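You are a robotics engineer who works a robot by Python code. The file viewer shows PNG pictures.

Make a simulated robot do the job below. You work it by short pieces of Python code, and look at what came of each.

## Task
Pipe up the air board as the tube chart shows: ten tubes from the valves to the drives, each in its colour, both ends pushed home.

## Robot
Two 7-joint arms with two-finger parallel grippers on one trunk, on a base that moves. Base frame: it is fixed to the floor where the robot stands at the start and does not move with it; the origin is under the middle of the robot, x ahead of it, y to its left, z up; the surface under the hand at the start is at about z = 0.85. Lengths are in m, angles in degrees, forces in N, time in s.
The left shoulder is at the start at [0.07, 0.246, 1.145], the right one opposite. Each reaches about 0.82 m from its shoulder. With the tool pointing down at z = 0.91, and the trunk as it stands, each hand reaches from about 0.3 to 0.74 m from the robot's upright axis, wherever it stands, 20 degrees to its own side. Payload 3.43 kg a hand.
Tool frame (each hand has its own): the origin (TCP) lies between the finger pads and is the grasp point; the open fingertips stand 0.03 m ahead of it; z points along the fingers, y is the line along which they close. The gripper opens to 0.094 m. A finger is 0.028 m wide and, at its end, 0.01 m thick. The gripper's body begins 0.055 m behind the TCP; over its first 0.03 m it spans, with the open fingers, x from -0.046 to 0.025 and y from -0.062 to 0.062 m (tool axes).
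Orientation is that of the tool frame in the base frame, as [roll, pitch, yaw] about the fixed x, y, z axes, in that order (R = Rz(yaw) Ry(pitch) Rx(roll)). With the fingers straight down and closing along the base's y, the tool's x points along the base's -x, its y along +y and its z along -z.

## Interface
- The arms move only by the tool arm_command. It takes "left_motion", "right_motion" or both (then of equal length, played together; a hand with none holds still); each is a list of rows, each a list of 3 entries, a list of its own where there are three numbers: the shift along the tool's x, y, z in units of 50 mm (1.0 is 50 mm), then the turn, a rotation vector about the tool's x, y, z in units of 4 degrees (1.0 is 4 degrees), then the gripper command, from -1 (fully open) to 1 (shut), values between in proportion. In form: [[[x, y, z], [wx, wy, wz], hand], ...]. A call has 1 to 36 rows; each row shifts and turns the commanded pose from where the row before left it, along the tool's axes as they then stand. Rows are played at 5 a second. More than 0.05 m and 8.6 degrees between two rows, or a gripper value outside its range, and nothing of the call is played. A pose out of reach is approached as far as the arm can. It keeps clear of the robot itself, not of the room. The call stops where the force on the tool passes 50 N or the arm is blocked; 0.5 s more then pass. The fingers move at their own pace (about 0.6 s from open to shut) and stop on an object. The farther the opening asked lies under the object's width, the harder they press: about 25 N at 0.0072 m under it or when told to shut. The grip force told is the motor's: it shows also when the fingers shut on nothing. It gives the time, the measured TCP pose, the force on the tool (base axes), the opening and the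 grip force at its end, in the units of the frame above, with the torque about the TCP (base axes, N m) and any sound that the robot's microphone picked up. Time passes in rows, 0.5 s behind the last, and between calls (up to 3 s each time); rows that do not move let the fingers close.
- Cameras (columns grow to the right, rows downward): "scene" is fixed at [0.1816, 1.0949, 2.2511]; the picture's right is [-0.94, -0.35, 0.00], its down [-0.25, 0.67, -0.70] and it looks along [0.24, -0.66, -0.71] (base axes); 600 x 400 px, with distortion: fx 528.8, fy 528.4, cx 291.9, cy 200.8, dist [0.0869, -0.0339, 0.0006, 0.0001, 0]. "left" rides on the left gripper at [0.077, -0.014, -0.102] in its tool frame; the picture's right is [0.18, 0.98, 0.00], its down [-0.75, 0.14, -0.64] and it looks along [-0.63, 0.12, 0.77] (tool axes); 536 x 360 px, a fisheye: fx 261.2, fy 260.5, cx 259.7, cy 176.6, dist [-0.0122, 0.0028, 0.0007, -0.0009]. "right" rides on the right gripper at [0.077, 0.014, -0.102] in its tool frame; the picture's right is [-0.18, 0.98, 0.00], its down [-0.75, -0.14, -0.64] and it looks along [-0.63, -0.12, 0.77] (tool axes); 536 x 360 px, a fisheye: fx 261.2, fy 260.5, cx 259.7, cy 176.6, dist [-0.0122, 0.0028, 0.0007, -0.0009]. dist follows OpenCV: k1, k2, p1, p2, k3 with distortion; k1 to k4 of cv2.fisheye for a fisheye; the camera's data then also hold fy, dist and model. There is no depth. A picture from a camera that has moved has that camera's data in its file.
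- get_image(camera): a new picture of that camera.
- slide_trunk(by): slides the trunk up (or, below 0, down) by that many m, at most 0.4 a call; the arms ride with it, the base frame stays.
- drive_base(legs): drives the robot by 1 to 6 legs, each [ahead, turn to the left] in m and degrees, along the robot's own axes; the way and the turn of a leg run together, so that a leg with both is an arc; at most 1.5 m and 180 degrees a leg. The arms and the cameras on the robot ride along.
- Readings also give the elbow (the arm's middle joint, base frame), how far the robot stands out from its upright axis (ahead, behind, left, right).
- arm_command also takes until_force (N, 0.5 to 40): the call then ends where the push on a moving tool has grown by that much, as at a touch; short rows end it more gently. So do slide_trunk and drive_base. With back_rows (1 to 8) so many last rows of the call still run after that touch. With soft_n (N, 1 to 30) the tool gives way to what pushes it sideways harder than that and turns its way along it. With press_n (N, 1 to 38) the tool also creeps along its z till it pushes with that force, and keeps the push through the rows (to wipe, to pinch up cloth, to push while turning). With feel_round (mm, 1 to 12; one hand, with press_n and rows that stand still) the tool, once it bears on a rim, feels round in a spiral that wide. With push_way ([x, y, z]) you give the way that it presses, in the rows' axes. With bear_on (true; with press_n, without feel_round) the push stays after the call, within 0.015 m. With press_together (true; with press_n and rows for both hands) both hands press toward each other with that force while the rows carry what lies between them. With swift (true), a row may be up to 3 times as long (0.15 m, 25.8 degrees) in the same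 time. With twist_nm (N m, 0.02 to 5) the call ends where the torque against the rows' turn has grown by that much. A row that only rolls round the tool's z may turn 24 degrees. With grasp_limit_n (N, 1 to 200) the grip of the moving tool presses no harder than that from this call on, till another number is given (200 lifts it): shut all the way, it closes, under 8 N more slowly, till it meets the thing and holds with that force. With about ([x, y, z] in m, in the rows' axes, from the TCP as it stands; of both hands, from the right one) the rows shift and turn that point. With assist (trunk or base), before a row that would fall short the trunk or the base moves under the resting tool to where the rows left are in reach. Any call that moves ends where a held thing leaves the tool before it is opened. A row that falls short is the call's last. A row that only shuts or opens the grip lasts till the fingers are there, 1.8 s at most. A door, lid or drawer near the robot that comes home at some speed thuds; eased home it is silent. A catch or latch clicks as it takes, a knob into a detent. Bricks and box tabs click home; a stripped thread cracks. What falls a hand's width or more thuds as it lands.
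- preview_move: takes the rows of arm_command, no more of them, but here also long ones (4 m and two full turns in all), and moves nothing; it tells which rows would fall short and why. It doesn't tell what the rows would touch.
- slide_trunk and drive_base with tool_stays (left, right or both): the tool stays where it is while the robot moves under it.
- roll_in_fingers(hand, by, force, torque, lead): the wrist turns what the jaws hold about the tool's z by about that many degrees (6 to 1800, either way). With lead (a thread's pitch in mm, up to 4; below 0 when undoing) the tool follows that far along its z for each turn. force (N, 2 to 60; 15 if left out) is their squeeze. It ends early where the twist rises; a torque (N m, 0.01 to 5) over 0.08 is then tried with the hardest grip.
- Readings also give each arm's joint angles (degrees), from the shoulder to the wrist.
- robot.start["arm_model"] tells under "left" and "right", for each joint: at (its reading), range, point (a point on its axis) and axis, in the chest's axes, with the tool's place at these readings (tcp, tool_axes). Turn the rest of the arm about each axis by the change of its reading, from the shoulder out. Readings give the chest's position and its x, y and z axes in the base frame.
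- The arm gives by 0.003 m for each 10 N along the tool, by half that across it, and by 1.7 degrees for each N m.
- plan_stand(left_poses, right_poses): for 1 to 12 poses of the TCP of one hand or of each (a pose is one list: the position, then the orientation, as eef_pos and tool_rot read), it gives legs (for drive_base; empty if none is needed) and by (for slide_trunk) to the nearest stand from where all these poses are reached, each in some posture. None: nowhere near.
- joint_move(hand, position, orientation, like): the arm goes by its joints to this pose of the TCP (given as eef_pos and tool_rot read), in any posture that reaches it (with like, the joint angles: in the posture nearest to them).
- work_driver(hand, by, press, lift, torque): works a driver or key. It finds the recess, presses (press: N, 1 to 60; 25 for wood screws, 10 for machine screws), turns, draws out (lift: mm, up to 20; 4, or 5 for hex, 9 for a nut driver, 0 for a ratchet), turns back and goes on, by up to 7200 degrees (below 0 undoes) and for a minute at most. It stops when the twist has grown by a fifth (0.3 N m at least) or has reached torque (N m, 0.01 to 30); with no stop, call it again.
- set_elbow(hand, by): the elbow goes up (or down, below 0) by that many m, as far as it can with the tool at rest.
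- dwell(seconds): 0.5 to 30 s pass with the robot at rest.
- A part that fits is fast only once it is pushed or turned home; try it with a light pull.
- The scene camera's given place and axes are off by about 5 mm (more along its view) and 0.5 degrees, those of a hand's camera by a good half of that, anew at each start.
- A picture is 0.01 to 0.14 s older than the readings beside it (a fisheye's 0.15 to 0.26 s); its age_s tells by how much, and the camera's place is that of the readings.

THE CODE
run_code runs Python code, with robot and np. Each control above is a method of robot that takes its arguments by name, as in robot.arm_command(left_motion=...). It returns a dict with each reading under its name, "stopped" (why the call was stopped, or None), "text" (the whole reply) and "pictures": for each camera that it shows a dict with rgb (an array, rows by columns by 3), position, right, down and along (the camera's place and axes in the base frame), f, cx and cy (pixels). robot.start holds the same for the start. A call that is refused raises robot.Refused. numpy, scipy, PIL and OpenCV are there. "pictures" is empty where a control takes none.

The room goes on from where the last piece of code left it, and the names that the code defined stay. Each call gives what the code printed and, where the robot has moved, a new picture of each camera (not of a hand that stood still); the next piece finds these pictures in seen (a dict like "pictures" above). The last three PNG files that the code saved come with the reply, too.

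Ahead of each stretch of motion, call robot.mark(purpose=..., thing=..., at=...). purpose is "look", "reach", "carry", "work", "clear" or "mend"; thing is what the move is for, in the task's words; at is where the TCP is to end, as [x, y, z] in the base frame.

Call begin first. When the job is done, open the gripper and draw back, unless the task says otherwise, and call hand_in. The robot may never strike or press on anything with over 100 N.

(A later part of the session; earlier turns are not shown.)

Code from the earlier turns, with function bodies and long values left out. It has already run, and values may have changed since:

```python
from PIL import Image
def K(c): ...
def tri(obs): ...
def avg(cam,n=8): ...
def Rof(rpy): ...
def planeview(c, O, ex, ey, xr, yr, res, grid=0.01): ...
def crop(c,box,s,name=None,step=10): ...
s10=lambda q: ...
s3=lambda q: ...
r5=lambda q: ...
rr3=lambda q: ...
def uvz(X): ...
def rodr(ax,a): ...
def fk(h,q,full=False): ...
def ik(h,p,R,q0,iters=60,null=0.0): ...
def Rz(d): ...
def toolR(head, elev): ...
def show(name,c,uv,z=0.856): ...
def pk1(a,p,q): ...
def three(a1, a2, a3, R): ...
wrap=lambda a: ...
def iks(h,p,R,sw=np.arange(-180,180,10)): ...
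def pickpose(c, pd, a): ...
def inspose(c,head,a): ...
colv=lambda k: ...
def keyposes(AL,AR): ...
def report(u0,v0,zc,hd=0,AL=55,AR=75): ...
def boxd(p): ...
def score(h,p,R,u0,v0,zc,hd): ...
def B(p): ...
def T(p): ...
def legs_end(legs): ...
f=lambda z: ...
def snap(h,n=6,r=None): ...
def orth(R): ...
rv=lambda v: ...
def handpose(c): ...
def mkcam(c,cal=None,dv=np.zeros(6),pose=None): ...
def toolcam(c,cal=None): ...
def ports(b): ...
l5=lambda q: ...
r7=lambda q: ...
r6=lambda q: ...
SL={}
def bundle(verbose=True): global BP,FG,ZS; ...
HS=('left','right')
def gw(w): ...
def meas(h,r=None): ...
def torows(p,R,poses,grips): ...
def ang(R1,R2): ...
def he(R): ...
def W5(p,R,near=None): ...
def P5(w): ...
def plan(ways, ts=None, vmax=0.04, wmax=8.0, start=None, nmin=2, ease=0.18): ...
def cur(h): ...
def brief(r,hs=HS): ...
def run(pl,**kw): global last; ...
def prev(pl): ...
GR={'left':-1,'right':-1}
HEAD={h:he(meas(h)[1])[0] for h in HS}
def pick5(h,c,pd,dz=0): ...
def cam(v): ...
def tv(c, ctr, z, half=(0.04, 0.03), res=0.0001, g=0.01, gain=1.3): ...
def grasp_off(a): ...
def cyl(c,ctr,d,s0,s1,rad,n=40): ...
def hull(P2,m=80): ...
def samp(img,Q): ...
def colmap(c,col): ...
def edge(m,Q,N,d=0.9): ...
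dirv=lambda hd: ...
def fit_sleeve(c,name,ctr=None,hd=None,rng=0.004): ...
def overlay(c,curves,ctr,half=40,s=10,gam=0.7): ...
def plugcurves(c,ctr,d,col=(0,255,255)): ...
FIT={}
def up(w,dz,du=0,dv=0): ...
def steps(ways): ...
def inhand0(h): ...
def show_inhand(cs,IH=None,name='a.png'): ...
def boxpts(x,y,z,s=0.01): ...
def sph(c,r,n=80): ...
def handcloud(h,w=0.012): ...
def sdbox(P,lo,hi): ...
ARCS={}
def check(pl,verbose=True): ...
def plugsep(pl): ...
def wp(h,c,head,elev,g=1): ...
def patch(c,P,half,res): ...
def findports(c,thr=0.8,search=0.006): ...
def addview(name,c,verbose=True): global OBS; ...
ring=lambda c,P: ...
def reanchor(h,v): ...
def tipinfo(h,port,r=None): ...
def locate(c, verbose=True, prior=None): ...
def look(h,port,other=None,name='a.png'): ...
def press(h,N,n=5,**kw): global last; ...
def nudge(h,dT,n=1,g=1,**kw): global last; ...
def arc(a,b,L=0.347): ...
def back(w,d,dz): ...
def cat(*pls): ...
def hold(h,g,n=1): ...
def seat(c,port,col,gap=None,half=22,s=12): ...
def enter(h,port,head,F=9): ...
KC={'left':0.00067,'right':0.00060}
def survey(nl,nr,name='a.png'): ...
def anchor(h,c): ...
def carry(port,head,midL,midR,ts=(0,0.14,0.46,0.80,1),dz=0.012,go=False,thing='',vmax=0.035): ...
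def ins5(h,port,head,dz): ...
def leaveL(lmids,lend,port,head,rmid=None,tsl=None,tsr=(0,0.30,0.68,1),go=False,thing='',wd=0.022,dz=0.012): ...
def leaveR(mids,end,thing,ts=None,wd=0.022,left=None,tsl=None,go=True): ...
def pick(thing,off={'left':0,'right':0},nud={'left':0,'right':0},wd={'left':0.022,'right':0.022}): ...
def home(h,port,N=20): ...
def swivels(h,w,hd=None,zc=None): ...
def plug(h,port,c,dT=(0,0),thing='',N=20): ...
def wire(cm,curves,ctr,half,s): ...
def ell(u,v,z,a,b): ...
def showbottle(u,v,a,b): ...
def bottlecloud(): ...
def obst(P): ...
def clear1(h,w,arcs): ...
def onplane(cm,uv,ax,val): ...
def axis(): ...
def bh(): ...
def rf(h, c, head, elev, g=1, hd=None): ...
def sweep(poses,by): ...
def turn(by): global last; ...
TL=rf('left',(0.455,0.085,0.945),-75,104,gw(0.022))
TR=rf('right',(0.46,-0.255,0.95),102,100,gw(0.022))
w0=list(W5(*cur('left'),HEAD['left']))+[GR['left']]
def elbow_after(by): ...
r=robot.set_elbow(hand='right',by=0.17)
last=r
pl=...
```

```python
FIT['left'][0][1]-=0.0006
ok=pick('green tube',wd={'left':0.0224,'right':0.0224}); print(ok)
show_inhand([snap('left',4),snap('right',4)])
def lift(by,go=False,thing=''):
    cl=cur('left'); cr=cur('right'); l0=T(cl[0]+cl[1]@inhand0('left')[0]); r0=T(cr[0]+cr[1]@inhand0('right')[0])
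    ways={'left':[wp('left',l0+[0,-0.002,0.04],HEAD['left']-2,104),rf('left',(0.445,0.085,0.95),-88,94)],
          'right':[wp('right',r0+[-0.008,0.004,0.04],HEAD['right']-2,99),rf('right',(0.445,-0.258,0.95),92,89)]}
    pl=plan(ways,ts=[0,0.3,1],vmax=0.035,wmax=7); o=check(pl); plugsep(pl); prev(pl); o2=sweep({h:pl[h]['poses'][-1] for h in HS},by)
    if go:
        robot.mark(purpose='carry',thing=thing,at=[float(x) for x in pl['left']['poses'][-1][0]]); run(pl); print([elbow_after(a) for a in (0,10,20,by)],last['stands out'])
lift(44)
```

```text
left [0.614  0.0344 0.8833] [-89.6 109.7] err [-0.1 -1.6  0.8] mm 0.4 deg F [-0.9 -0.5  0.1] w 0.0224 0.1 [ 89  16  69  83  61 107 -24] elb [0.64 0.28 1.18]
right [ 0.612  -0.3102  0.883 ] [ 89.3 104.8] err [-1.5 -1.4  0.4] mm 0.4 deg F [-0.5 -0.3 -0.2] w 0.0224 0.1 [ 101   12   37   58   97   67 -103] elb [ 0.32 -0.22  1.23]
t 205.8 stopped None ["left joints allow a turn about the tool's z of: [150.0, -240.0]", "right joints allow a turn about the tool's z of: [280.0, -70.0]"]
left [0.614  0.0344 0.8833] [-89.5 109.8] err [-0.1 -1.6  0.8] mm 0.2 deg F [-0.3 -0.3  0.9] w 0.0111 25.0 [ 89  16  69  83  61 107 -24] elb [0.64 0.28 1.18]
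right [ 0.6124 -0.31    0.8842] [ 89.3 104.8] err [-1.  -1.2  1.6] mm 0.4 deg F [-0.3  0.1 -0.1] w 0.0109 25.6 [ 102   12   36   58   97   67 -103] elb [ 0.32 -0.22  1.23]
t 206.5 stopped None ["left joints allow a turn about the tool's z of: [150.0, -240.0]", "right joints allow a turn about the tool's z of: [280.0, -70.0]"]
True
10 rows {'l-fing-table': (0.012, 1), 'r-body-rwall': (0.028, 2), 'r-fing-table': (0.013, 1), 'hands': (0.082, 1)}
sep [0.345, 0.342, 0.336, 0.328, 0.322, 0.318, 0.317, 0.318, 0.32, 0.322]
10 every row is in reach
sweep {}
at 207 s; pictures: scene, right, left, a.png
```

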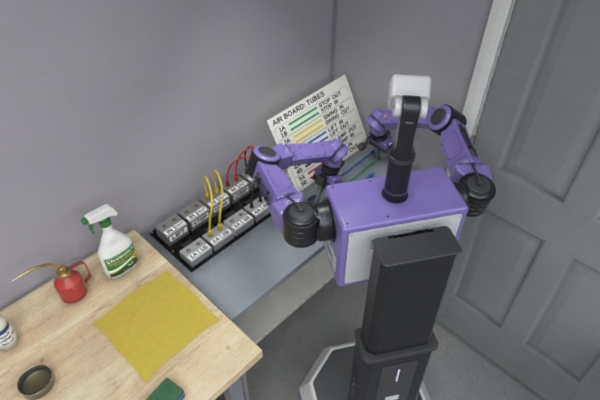

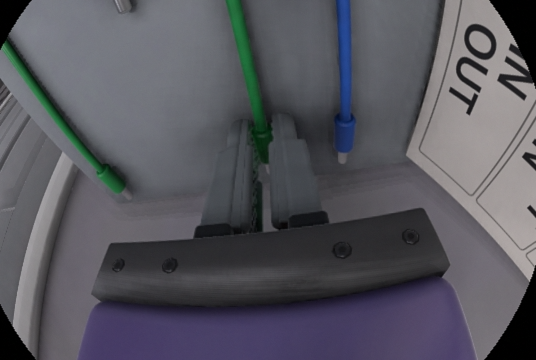

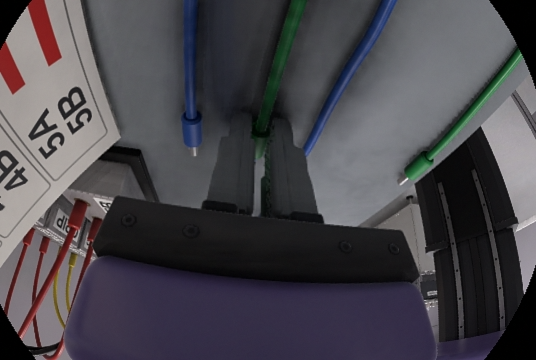

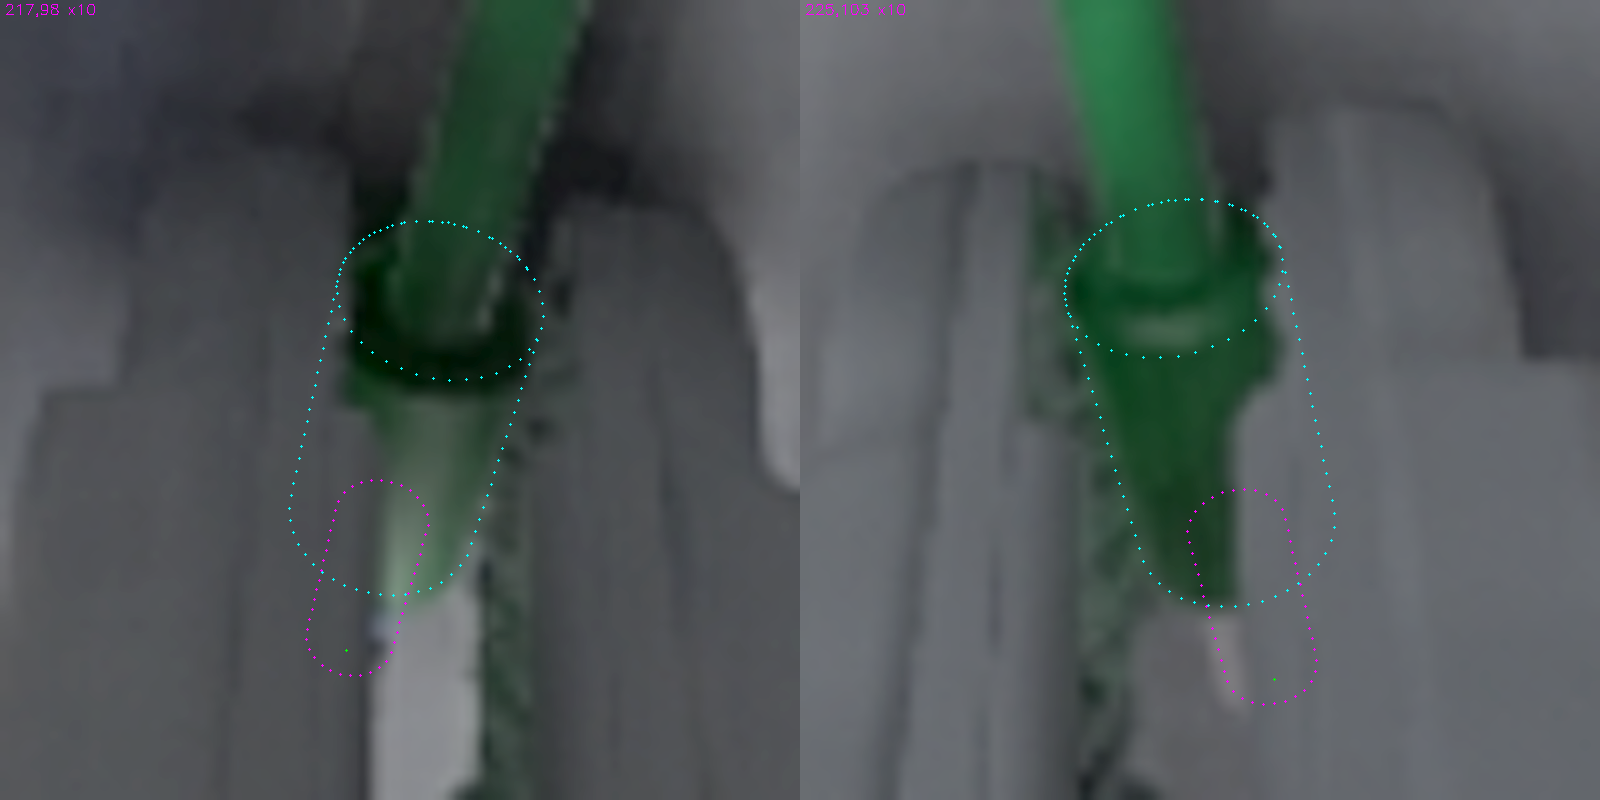

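```python
def lift(by,go=False,thing=''):
    cl=cur('left'); cr=cur('right'); l0=T(cl[0]+cl[1]@inhand0('left')[0]); r0=T(cr[0]+cr[1]@inhand0('right')[0])
    ways={'left':[wp('left',l0+[0,0.002,0.04],HEAD['left']-2,104),rf('left',(0.45,0.11,0.95),-87,94)],
          'right':[wp('right',r0+[-0.008,0.006,0.04],HEAD['right']-2,101),rf('right',(0.465,-0.245,0.95),93,96)]}
    pl=plan(ways,ts=[0,0.3,1],vmax=0.035,wmax=7); o=check(pl); plugsep(pl); prev(pl); o2=sweep({h:pl[h]['poses'][-1] for h in HS},by)
    if go:
        robot.mark(purpose='carry',thing=thing,at=[float(x) for x in pl['left']['poses'][-1][0]]); run(pl); print([elbow_after(a) for a in (0,10,20,by)],last['stands out'])
    return o2
o2=lift(44,True,'green tube')
if min(elbow_after(a)[1] for a in (0,10,20,30))>-0.285 and min(v[0] for k,v in o2.items() if 'arc' in k or 'chart' in k)>0.015:
    turn(44)
```

```text
9 rows {'l-fing-table': (0.012, 1), 'r-fing-table': (0.013, 1), 'hands': (0.082, 1)}
sep [0.346, 0.344, 0.339, 0.332, 0.328, 0.327, 0.329, 0.332, 0.334]
9 every row is in reach
sweep {'r-arc-5B': (0.036, 12)}
left [0.6163 0.0725 0.9802] [-119.2   93.9] err [0.5 0.  0.3] mm 0.3 deg F [-0.  -1.1  0.7] w 0.0111 24.5 [100  36  74 110  63  98 -45] elb [0.66 0.39 1.24]
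right [ 0.4452 -0.2288  0.978 ] [61.3 96. ] err [-0.3 -2.8 -0.4] mm 0.6 deg F [-1.3 -0.1 -0.6] w 0.0109 24.8 [137  35  28 113  96  66 -61] elb [ 0.18 -0.25  1.36]
t 208.9 stopped None ["left joints allow a turn about the tool's z of: [130.0, -270.0]", "right joints allow a turn about the tool's z of: [240.0, -110.0]"]
[array([ 0.182, -0.253,  1.361]), array([ 0.265, -0.245,  1.361]), array([ 0.345, -0.223,  1.361]), array([ 0.512, -0.117,  1.361])] [0.52, 0.272, 0.464, 0.478]
left [0.5965 0.4195 0.9793] [-74.8  94. ]  F [ 1.3  0.3 -0.7] w 0.0111 24.5 [100  36  74 110  63  99 -45] elb [0.41 0.67 1.24]
right [0.6835 0.0846 0.978 ] [105.5  96. ]  F [-0.1 -0.4 -0.2] w 0.0109 25.1 [137  35  28 113  96  66 -62] elb [ 0.52 -0.12  1.36]
t 211.7 stopped None []
base heading 11.9 [0.179 0.223] [0.52, 0.272, 0.465, 0.478]
at 212 s; pictures: scene, right, left
```

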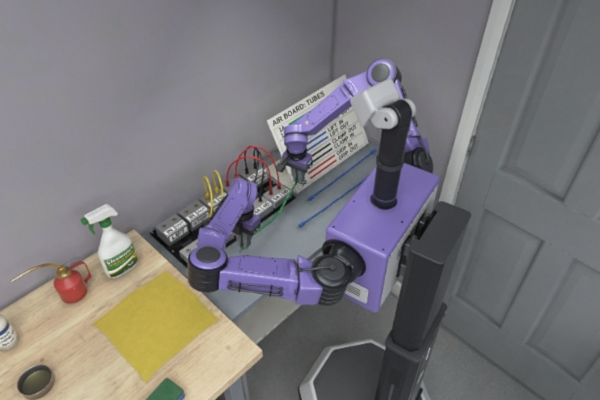

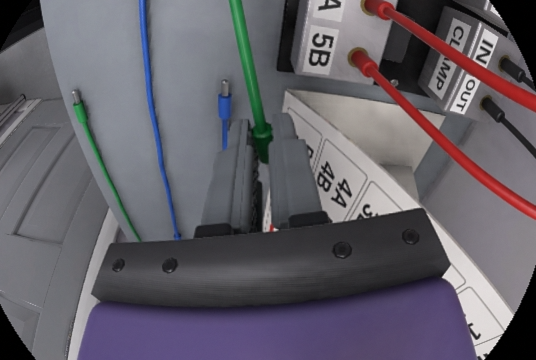

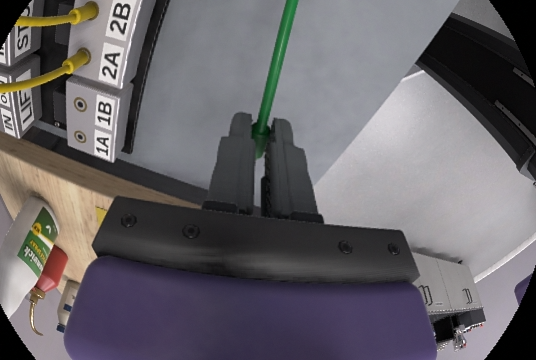

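```python
def carry2(port,head,midL,midR,ts=(0,0.40,0.78,1),dz=0.012,thing='',minb=0.03,go=True):
    hov=ins5('left',port,head,dz)
    pl=plan({'left':[wp('left',*m) for m in midL]+[hov+[1]],'right':[wp('right',*m) for m in midR]},ts=list(ts),vmax=0.035,wmax=7.5); o=check(pl); plugsep(pl)
    tx=robot.preview_move(**{h+'_motion':pl[h]['rows'] for h in pl})['text']; print(tx,'bottle',o['l-body-bottle'])
    if go and 'every row' in tx and o['l-body-bottle'][0]>minb and o['hands'][0]>0.035:
        robot.mark(purpose='carry',thing=thing,at=[float(x) for x in B(hov[:3])]); run(pl); return True
    return False
mL=[((0.66,0.545,0.975),-66,55),((0.815,0.49,0.98),-54,24)]; mR=[((0.655,0.255,0.965),75,52),((0.67,0.39,0.96),40,18),((0.69,0.44,0.95),32,15)]
if carry2('D3',-53,mL,mR,thing='green tube',minb=0.04):
    c=look('left','D3','right'); crop(snap('scene'),(90,130,300,300),6,'c.png');
```

```text
20 rows {'l-fing-drives': (0.029, 20), 'l-arc-2A': (0.007, 20), 'hands': (0.064, 20)}
sep [0.336, 0.337, 0.336, 0.333, 0.327, 0.318, 0.305, 0.289, 0.267, 0.247, 0.227, 0.21, 0.195, 0.184, 0.177, 0.177, 0.177, 0.183, 0.191, 0.196]
every row is in reach bottle (0.055, 16)
left [0.8682 0.4214 0.9624] [-53.2  21.3] err [ 2.4 -1.   0.5] mm 0.2 deg F [ 0.4  0.6 -0.3] w 0.0111 25.2 [ 68  22 104  48 128  46 -92] elb [0.43 0.61 1.1 ]
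right [0.6688 0.426  0.9611] [32.2 14.9] err [1.7 0.3 0.1] mm 0.3 deg F [ 0.1 -0.4 -0.1] w 0.0109 25.1 [ 74  14  73 103 -34  84  78] elb [0.57 0.01 1.11]
t 216.2 stopped None ["left joints allow a turn about the tool's z of: [80.0, -270.0]", "right joints allow a turn about the tool's z of: [150.0, -160.0]"]
left ports ['V5'] shift [-0.4  0.4 -0.2] res 0.07
tip-port [ 1.  -0.2 12.4] axis [-0.015  0.018 -1.   ]
right ports ['V0', 'D2', 'V4', 'V5'] shift [-1.  -0.2 -0.4] res 0.17
at 218 s; pictures: scene, right, left, a.png, c.png
```

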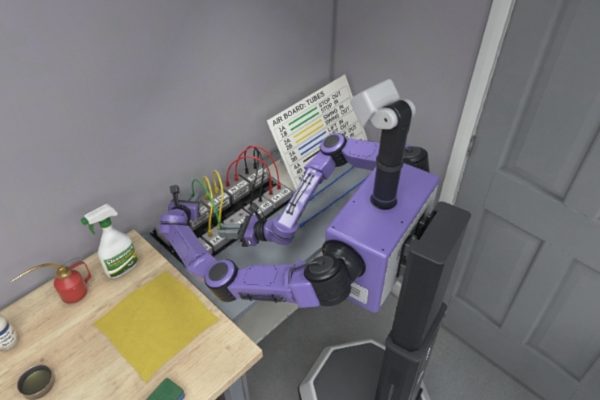

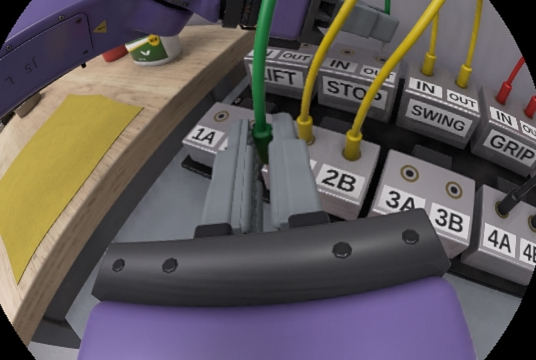

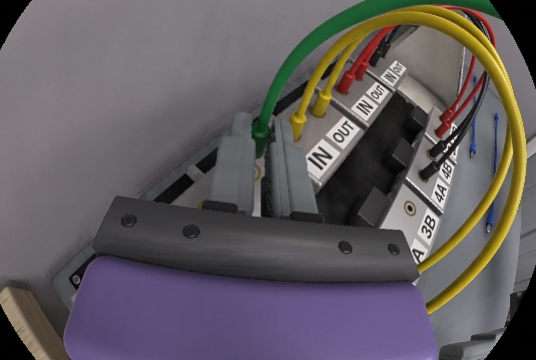

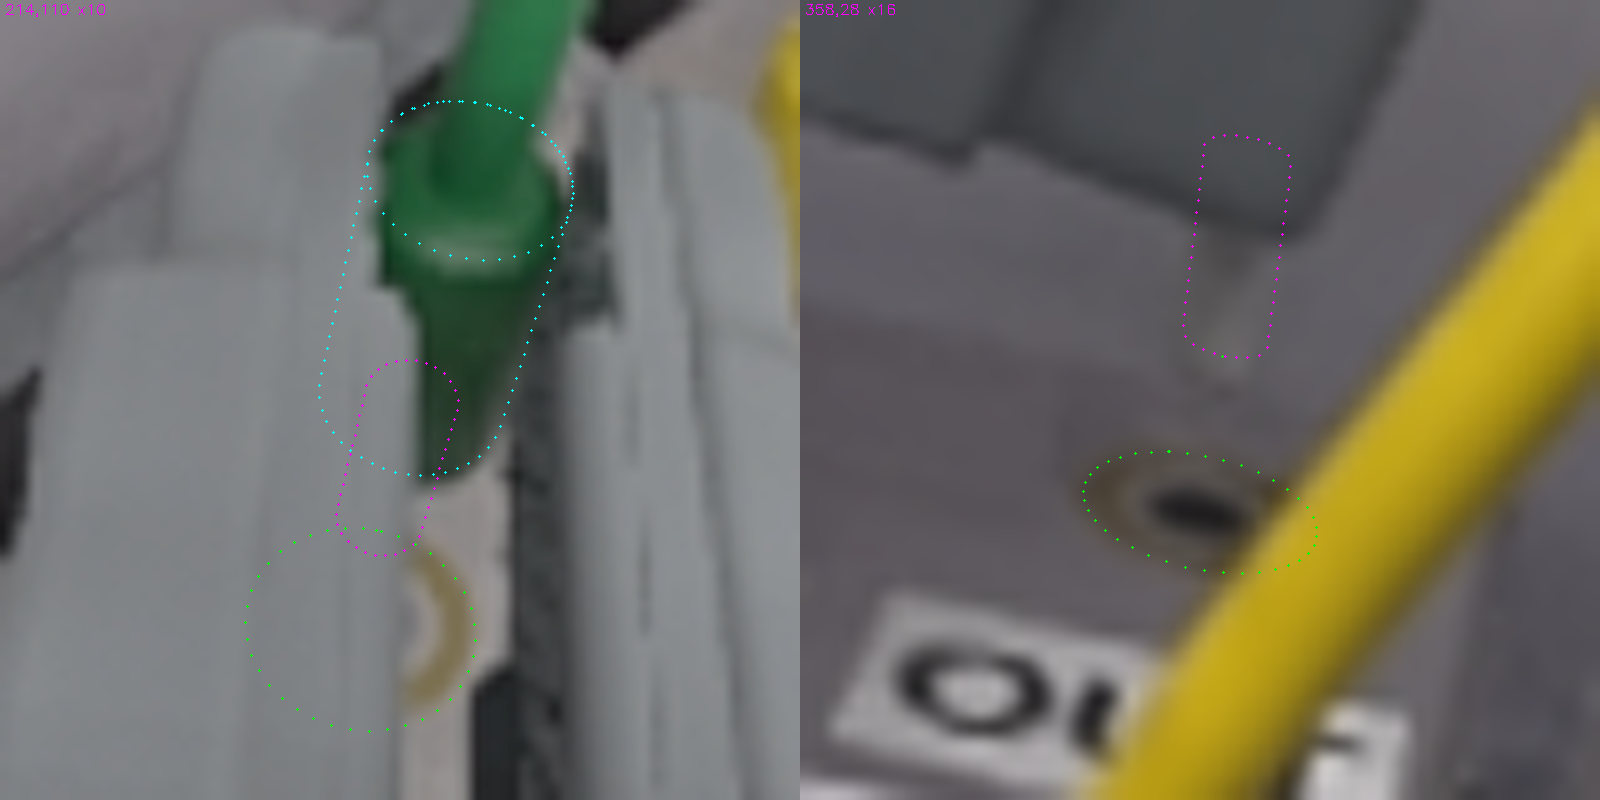

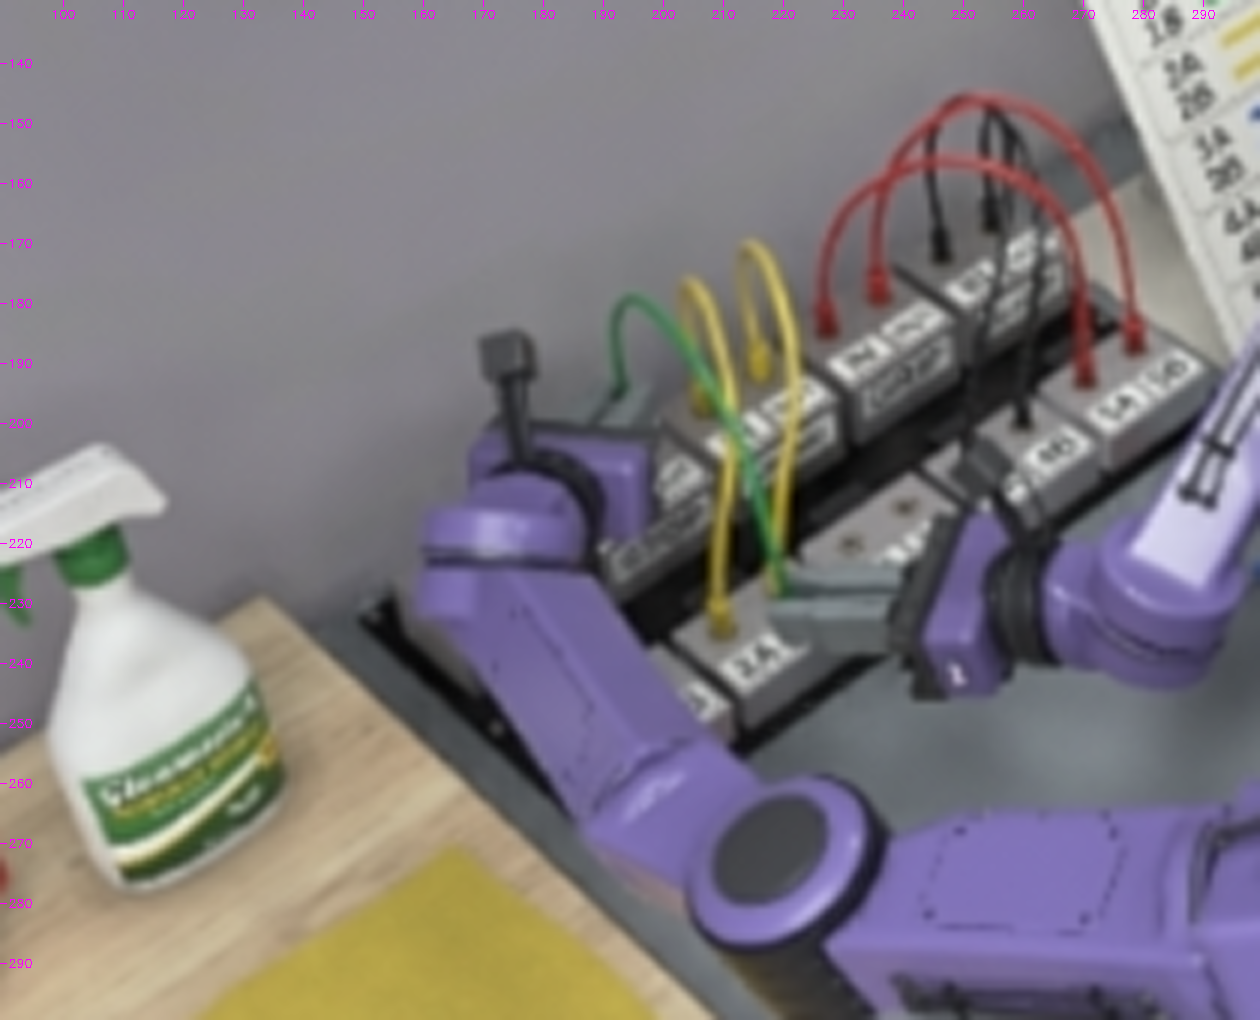

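```python
KC['left']=0.00065; KC['right']=0.00064
ok=plug('left','D3',c,(-0.3,0.3),'green tube into STOP OUT'); print(ok)
waitL=[0.60,0.63,1.05,-60,55]
pl,o=leaveL([[0.745,0.545,1.0,-53,30]],waitL,'V0',31,tsr=(0,0.45,0.76,1),tsl=[0,0.18,0.56,1],rmid=[((0.72,0.515,0.94),31,15)])
print(o['l-body-bottle'],o['r-body-bench'])
```

```text
left [0.8658 0.4219 0.9425] [-53.   20.9] err [-0.  -0.6  1.6] mm 0.4 deg F [2.8 0.1 3.5] w 0.0111 24.6 [ 66  21 105  46 129  46 -96] elb [0.43 0.6  1.09]
t 219.8 stopped None ["left joints allow a turn about the tool's z of: [80.0, -280.0]"]
entered [ 0.1 -1.  -7.3]
left [0.8664 0.4212 0.9348] [-52.9  20.1]  F [ 3.6  2.1 15. ] w 0.0111 24.4 [ 64  20 106  44 129  47 -98] elb [0.44 0.6  1.08]
t 221.3 stopped None ["left joints allow a turn about the tool's z of: [70.0, -280.0]", 'heard: snap']
snap True depth -14.3
left [0.8667 0.4209 0.9353] [-52.6  21.1]  F [ 3.3 -0.7 -2.9] w 0.0111 25.0 [ 65  21 105  46 128  46 -96] elb [0.43 0.6  1.09]
t 222.3 stopped None ["left joints allow a turn about the tool's z of: [80.0, -280.0]"]
pull -2.9 depth -14.2
True
12 rows {'l-body-drives': (0.007, 1), 'l-fing-drives': (0.004, 1), 'l-far': (0.025, 1), 'l-arc-2A': (0.01, 1), 'r-fing-valves': (0.029, 12), 'hands': (0.043, 8)}
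12 every row is in reach
(0.065, 3) (0.064, 12)
at 222 s; pictures: scene, left
```

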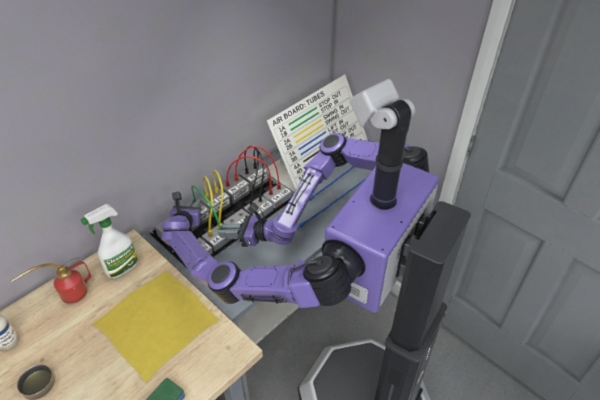

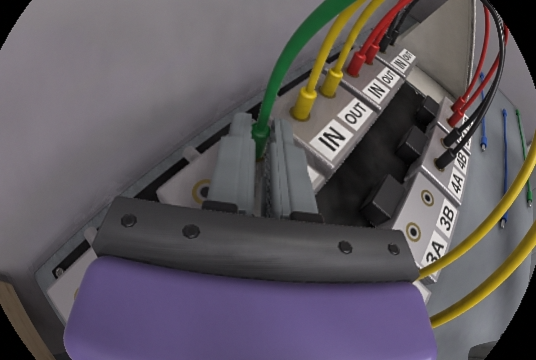

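```python
pl,o=leaveL([[0.745,0.545,1.0,-53,30]],waitL,'V0',31,tsr=(0,0.55,0.82,1),tsl=[0,0.18,0.54,1],rmid=[((0.72,0.515,0.94),31,15)],go=True,thing='green tube to 1A')
c=look('right','V0')
ims=[seat(c,p_,col,0.0005,20,10)[1] for p_,col in (('D3','grn'),('V2','yel'))]; Image.fromarray(np.hstack(ims)).save('c.png')
```

```text
13 rows {'l-body-drives': (0.007, 1), 'l-fing-drives': (0.004, 1), 'l-far': (0.025, 1), 'l-arc-2A': (0.01, 1), 'r-fing-valves': (0.029, 13), 'hands': (0.055, 11)}
13 every row is in reach
left [0.5988 0.6282 1.0511] [-59.6  55.1] err [-1.2 -1.8  1.1] mm 0.5 deg F [ 0.1 -0.2  0.3] w 0.0222 0.1 [ 89  81  93 106  94  80 -74] elb [0.21 0.77 1.2 ]
right [0.7297 0.5226 0.9401] [31.  15.7] err [ 1.2 -1.3  0.6] mm 0.4 deg F [ 0.2 -0.5  0. ] w 0.0109 24.8 [ 69  -6  78  67 -26  66  82] elb [0.54 0.11 1.09]
t 226.2 stopped None ["left joints allow a turn about the tool's z of: [90.0, -240.0]", "right joints allow a turn about the tool's z of: [120.0, -290.0]"]
right ports ['D0', 'V1', 'D1', 'D2', 'V4'] shift [-1.   1.  -0.4] res 0.32
tip-port [-0.1 -0.3 11.4] axis [-0.009 -0.002 -1.   ]
at 226 s; pictures: scene, right, left, a.png, c.png
```

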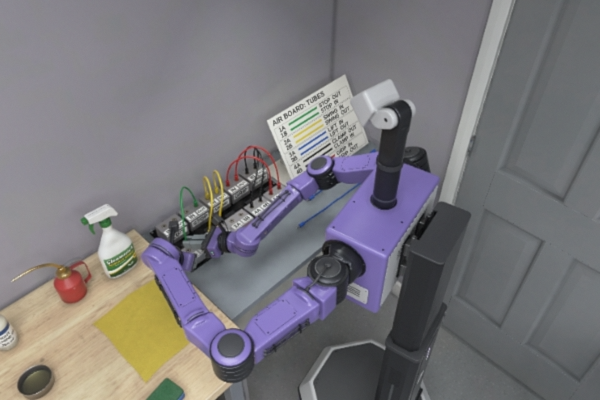

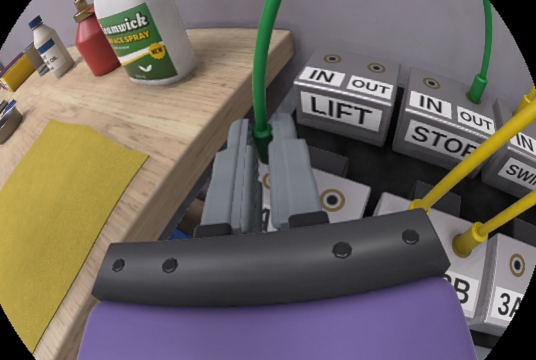

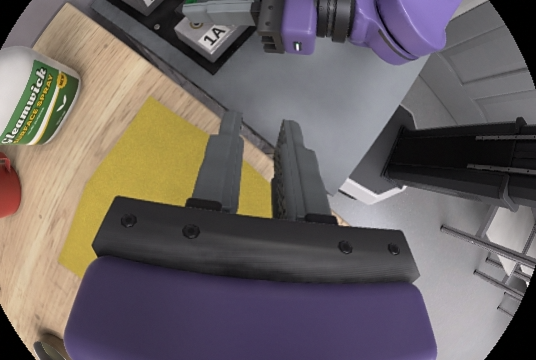

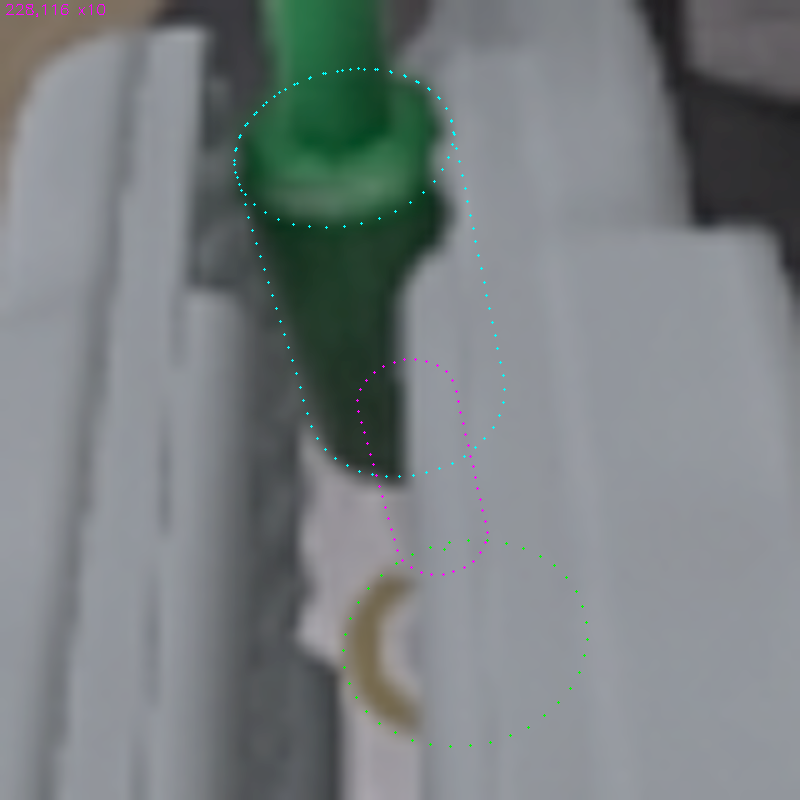

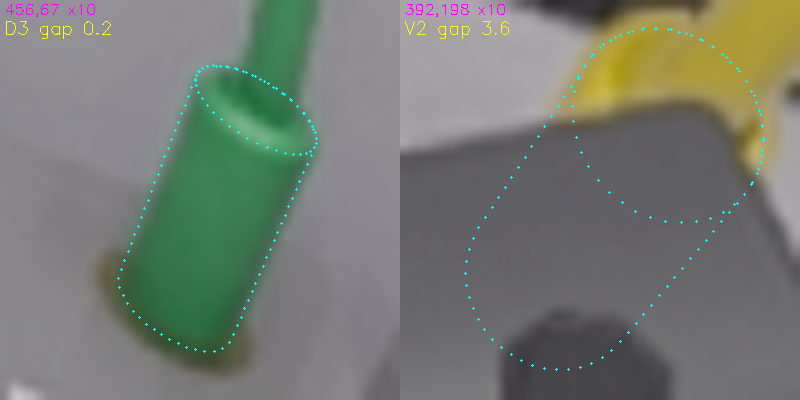

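```python
ok=plug('right','V0',c,(-0.3,-0.1),'green tube into 1A'); print(ok)
ARCS['1A']=arc('D3','V0')
TL=rf('left',(0.42,0.04,0.945),-58,104,gw(0.022)); TR=rf('right',(0.47,-0.265,0.95),112,101,gw(0.022)); print(np.round(TL,3),np.round(TR,3))
w0=list(W5(*cur('left'),HEAD['left']))+[GR['left']]
pl,o=leaveR([[0.645,0.36,0.97,58,45],[0.65,0.13,0.985,100,88]],TR[:5],'second green tube',left=[w0,TL],tsl=[0,0.3,1],go=False)
sweep({h:pl[h]['poses'][-1] for h in HS},-42);
```

```text
right [0.7306 0.5234 0.9212] [31.  14.5] err [ 2.1 -0.5  2.7] mm 0.8 deg F [0.9 0.6 4.4] w 0.0109 25.2 [ 67  -8  76  63 -29  65  85] elb [0.54 0.12 1.08]
t 227.8 stopped None ["right joints allow a turn about the tool's z of: [110.0, -280.0]"]
entered [ 1.8  1.  -5.6]
right [0.7297 0.5249 0.9116] [30.9 14.1]  F [ 1.1 -1.4 10.6] w 0.0109 24.7 [ 66  -9  76  61 -30  64  87] elb [0.53 0.12 1.08]
t 229.5 stopped None ["right joints allow a turn about the tool's z of: [110.0, -280.0]", 'heard: snap']
snap True depth -16.2
right [0.7306 0.5249 0.9134] [30.8 15.5]  F [ -1.5  -1.  -10.6] w 0.0109 24.6 [ 67  -8  76  62 -28  64  85] elb [0.53 0.12 1.08]
t 230.6 stopped None ["right joints allow a turn about the tool's z of: [110.0, -280.0]"]
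pull -10.6 depth -15.0
True
[  0.589   0.341   0.974 -46.1   104.      0.532] [  0.688   0.068   0.978 123.9   101.      0.532]
21 rows {'r-body-valves': (0.02, 1), 'r-fing-valves': (0.009, 1), 'r-arc-1A': (0.009, 2), 'hands': (0.07, 21)}
21 every row is in reach
sweep {}
at 231 s; pictures: scene, right
```

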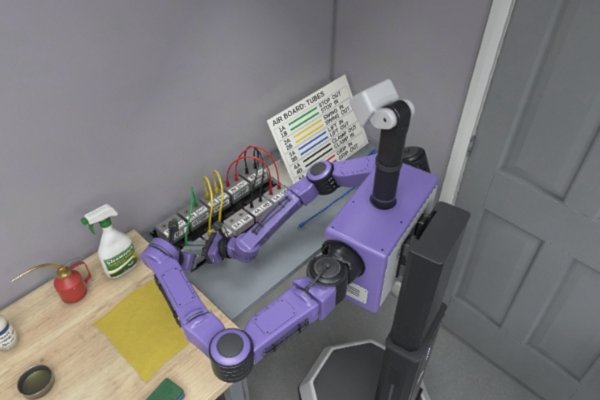

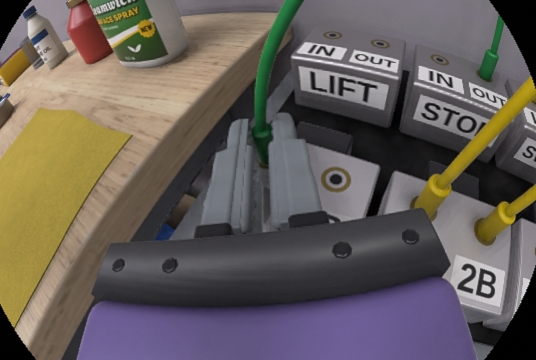

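```python
def goturn(by):
    global last
    if min(elbow_after(a)[1] for a in np.linspace(0,by,8))<-0.268:
        r=robot.set_elbow(hand='right',by=float(1.37-last['right_elbow'][2])); last=r; brief(r,['right'])
    print([elbow_after(a) for a in np.linspace(0,by,4)])
    if min(elbow_after(a)[1] for a in np.linspace(0,by,8))>-0.268: turn(by); return True
pl,o=leaveR([[0.645,0.36,0.97,58,45],[0.65,0.13,0.985,100,88]],TR[:5],'second green tube',left=[w0,TL],tsl=[0,0.3,1],go=True)
Sg=snap('scene'); Lg=locate(snap('left',4)); crop(Sg,(90,130,300,300),6,'c.png'); crop(Lg,(0,0,300,360),4,'b.png',20)
if goturn(-42):
    preL=pick5('left',T(SL['grn2L']),90,0.04); preR=pick5('right',T(SL['grn2R']),-90,0.04)
    pl=plan({'left':[preL+[gw(0.022)]],'right':[preR+[gw(0.022)]]},vmax=0.03,wmax=6); check(pl); prev(pl)
```

```text
21 rows {'r-body-valves': (0.02, 1), 'r-fing-valves': (0.009, 1), 'r-arc-1A': (0.009, 2), 'hands': (0.07, 21)}
21 every row is in reach
left [0.5891 0.3382 0.9751] [-46.  104.1] err [ 0.5 -2.9  1.5] mm 0.1 deg F [-0.8  1.4  0.8] w 0.0222 0.0 [ 97  18  77  97  64 113 -17] elb [0.46 0.59 1.22]
right [0.6936 0.0682 0.9759] [123.8 101.2] err [ 5.4  0.5 -1.8] mm 0.3 deg F [0.5 1.1 0.2] w 0.022 0.1 [126  49  43 115  71  84 -80] elb [ 0.51 -0.17  1.29]
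t 236.9 stopped None ["left joints allow a turn about the tool's z of: [160.0, -220.0]", "right joints allow a turn about the tool's z of: [260.0, -90.0]"]
left ports ['V1'] shift [0.2 0.2 0.4] res 0.06
right [0.6936 0.068  0.9757] [123.7 101.2] err [ 5.4  0.2 -2. ] mm 0.3 deg F [ 0.2  0.5 -1.1] w 0.022 0.0 [141  31  23 115  96  62 -77] elb [ 0.5  -0.1   1.37]
t 238.2 stopped None []
[array([ 0.503, -0.101,  1.374]), array([ 0.415, -0.17 ,  1.374]), array([ 0.313, -0.215,  1.374]), array([ 0.203, -0.235,  1.374])]
left [0.5625 0.0375 0.9738] [-87.9 104.1]  F [ 0.2 -0.   0.3] w 0.0222 0.1 [ 97  18  77  97  64 112 -17] elb [0.64 0.31 1.22]
right [ 0.4616 -0.2341  0.9756] [ 82.1 101. ]  F [ 0.9  0.7 -0.6] w 0.022 0.1 [141  31  23 115  95  62 -77] elb [ 0.21 -0.24  1.37]
t 240.8 stopped None []
base heading -29.6 [0.179 0.222] [0.52, 0.272, 0.371, 0.46]
6 rows {'hands': (0.058, 2)}
6 every row is in reach
at 241 s; pictures: scene, right, left, c.png, b.png
```

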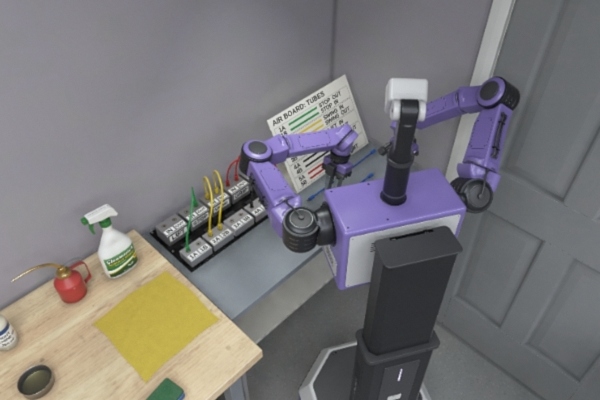

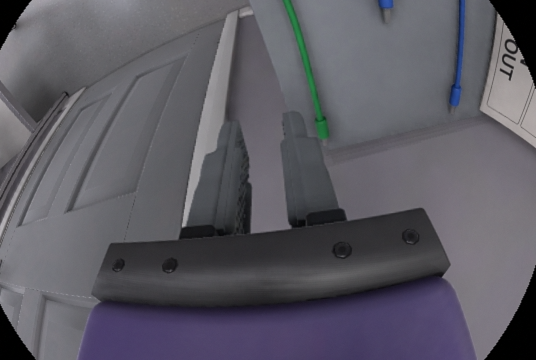

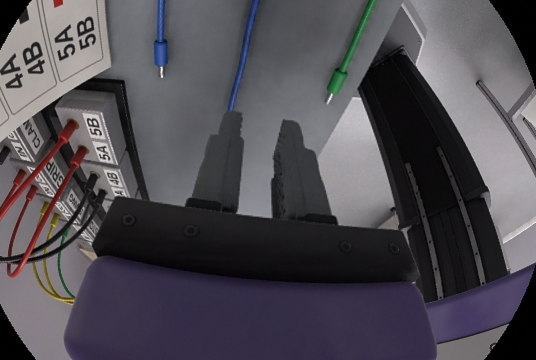

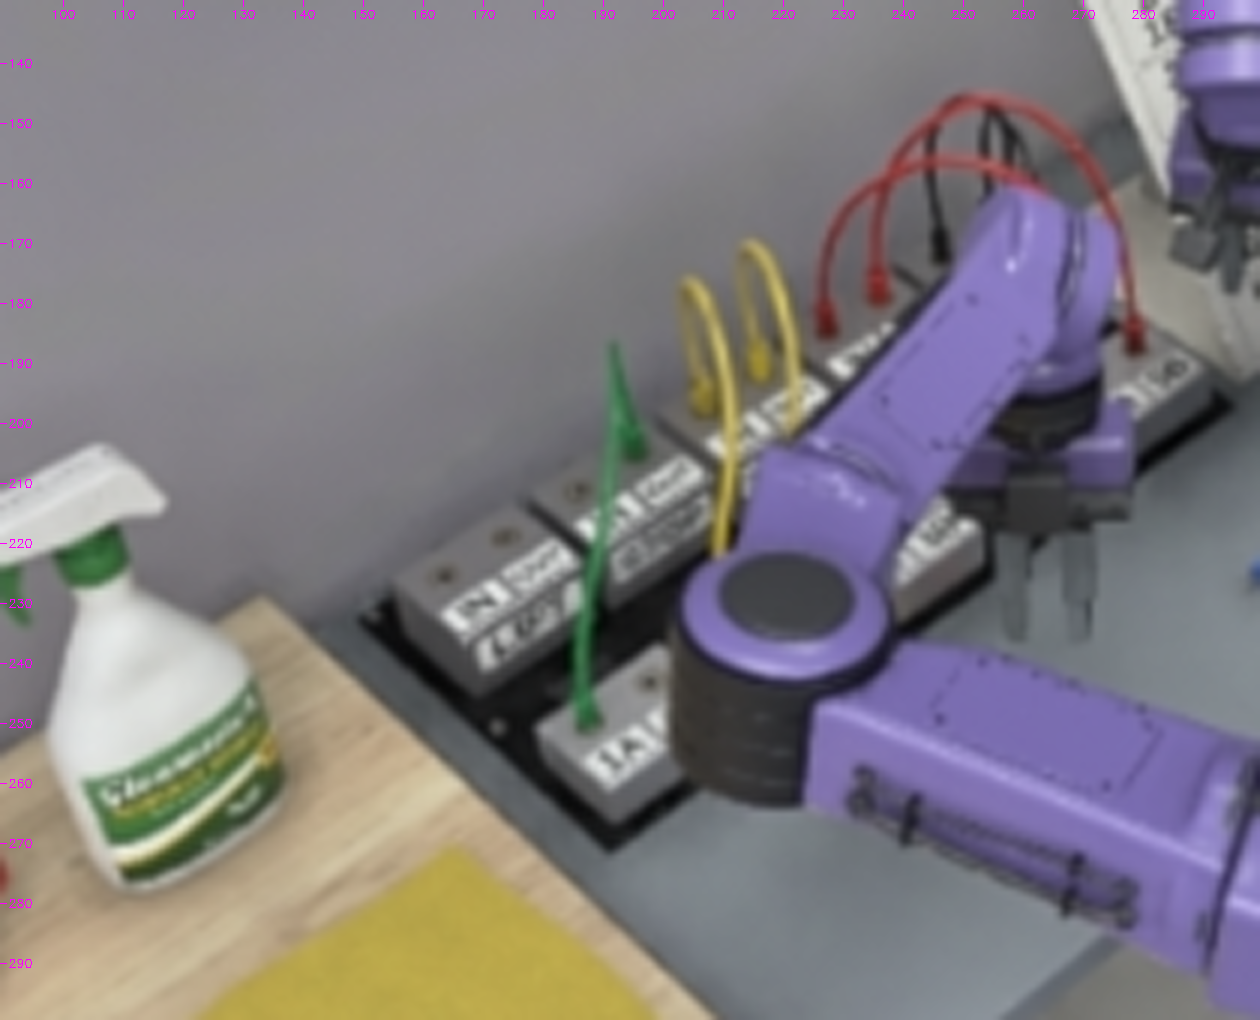

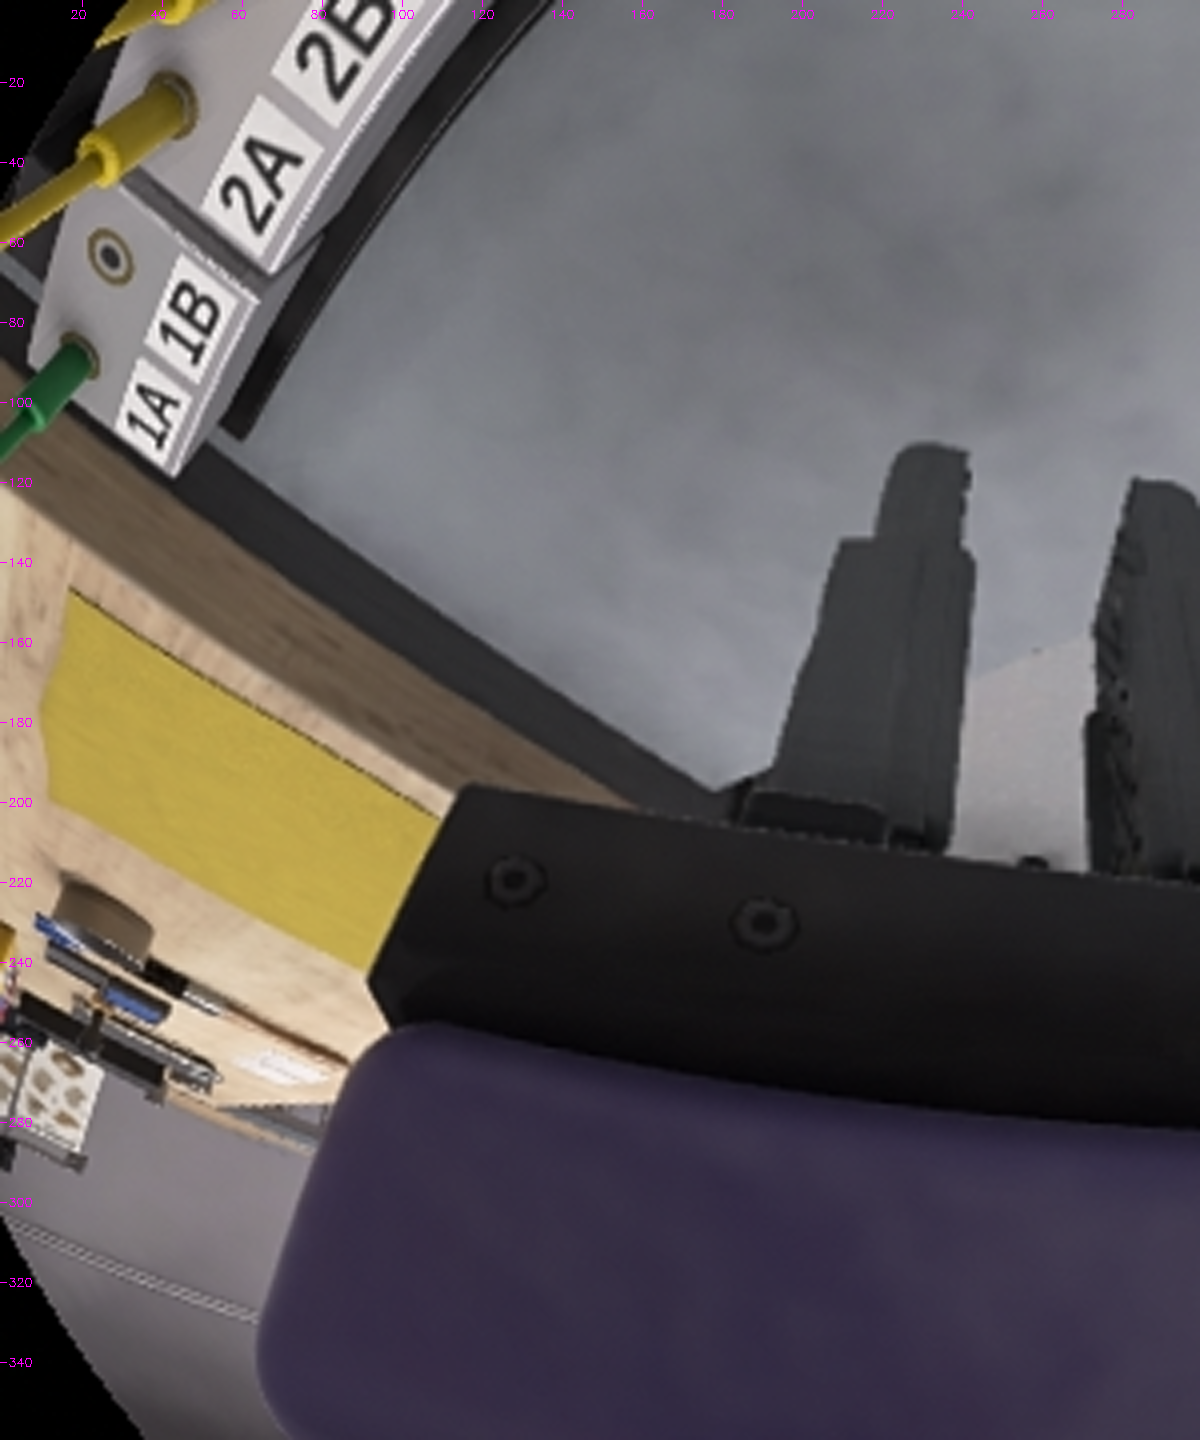

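```python
robot.mark(purpose='reach',thing='second green tube',at=[float(x) for x in B(preL[:3])])
run(pl); survey('grn2L','grn2R')
ims=[seat(Lg,p_,col,0.0005,20,12)[1] for p_,col in (('V0','grn'),('V2','yel'))]; Image.fromarray(np.hstack(ims)).save('c.png')
```

```text
left [0.4937 0.0276 0.9243] [-89.7 110. ] err [-0.2 -1.8  1.3] mm 0.3 deg F [ 0.2 -0.8 -0.9] w 0.0222 0.0 [ 91   7  74  95  62 112 -10] elb [0.62 0.26 1.19]
right [ 0.4963 -0.3124  0.9228] [ 90.2 105.2] err [0.6 0.7 0.2] mm 0.3 deg F [ 0.5 -0.2 -0.5] w 0.022 0.2 [127  29  21  98  92  55 -87] elb [ 0.24 -0.25  1.33]
t 242.5 stopped None ["left joints allow a turn about the tool's z of: [160.0, -220.0]", "right joints allow a turn about the tool's z of: [260.0, -80.0]"]
grn2L [0.4942 0.0429 0.8556] 90.8 score 4.5 moved [0.2 0.4 0. ] pose-cmd [ 0.  -1.9  0.8]
grn2R [ 0.4985 -0.3278  0.8556] -88.6 score 4.7 moved [ 2.8 -3.7  0. ] pose-cmd [ 0.3  0.8 -0.3]
at 242 s; pictures: scene, right, left, a.png, c.png
```

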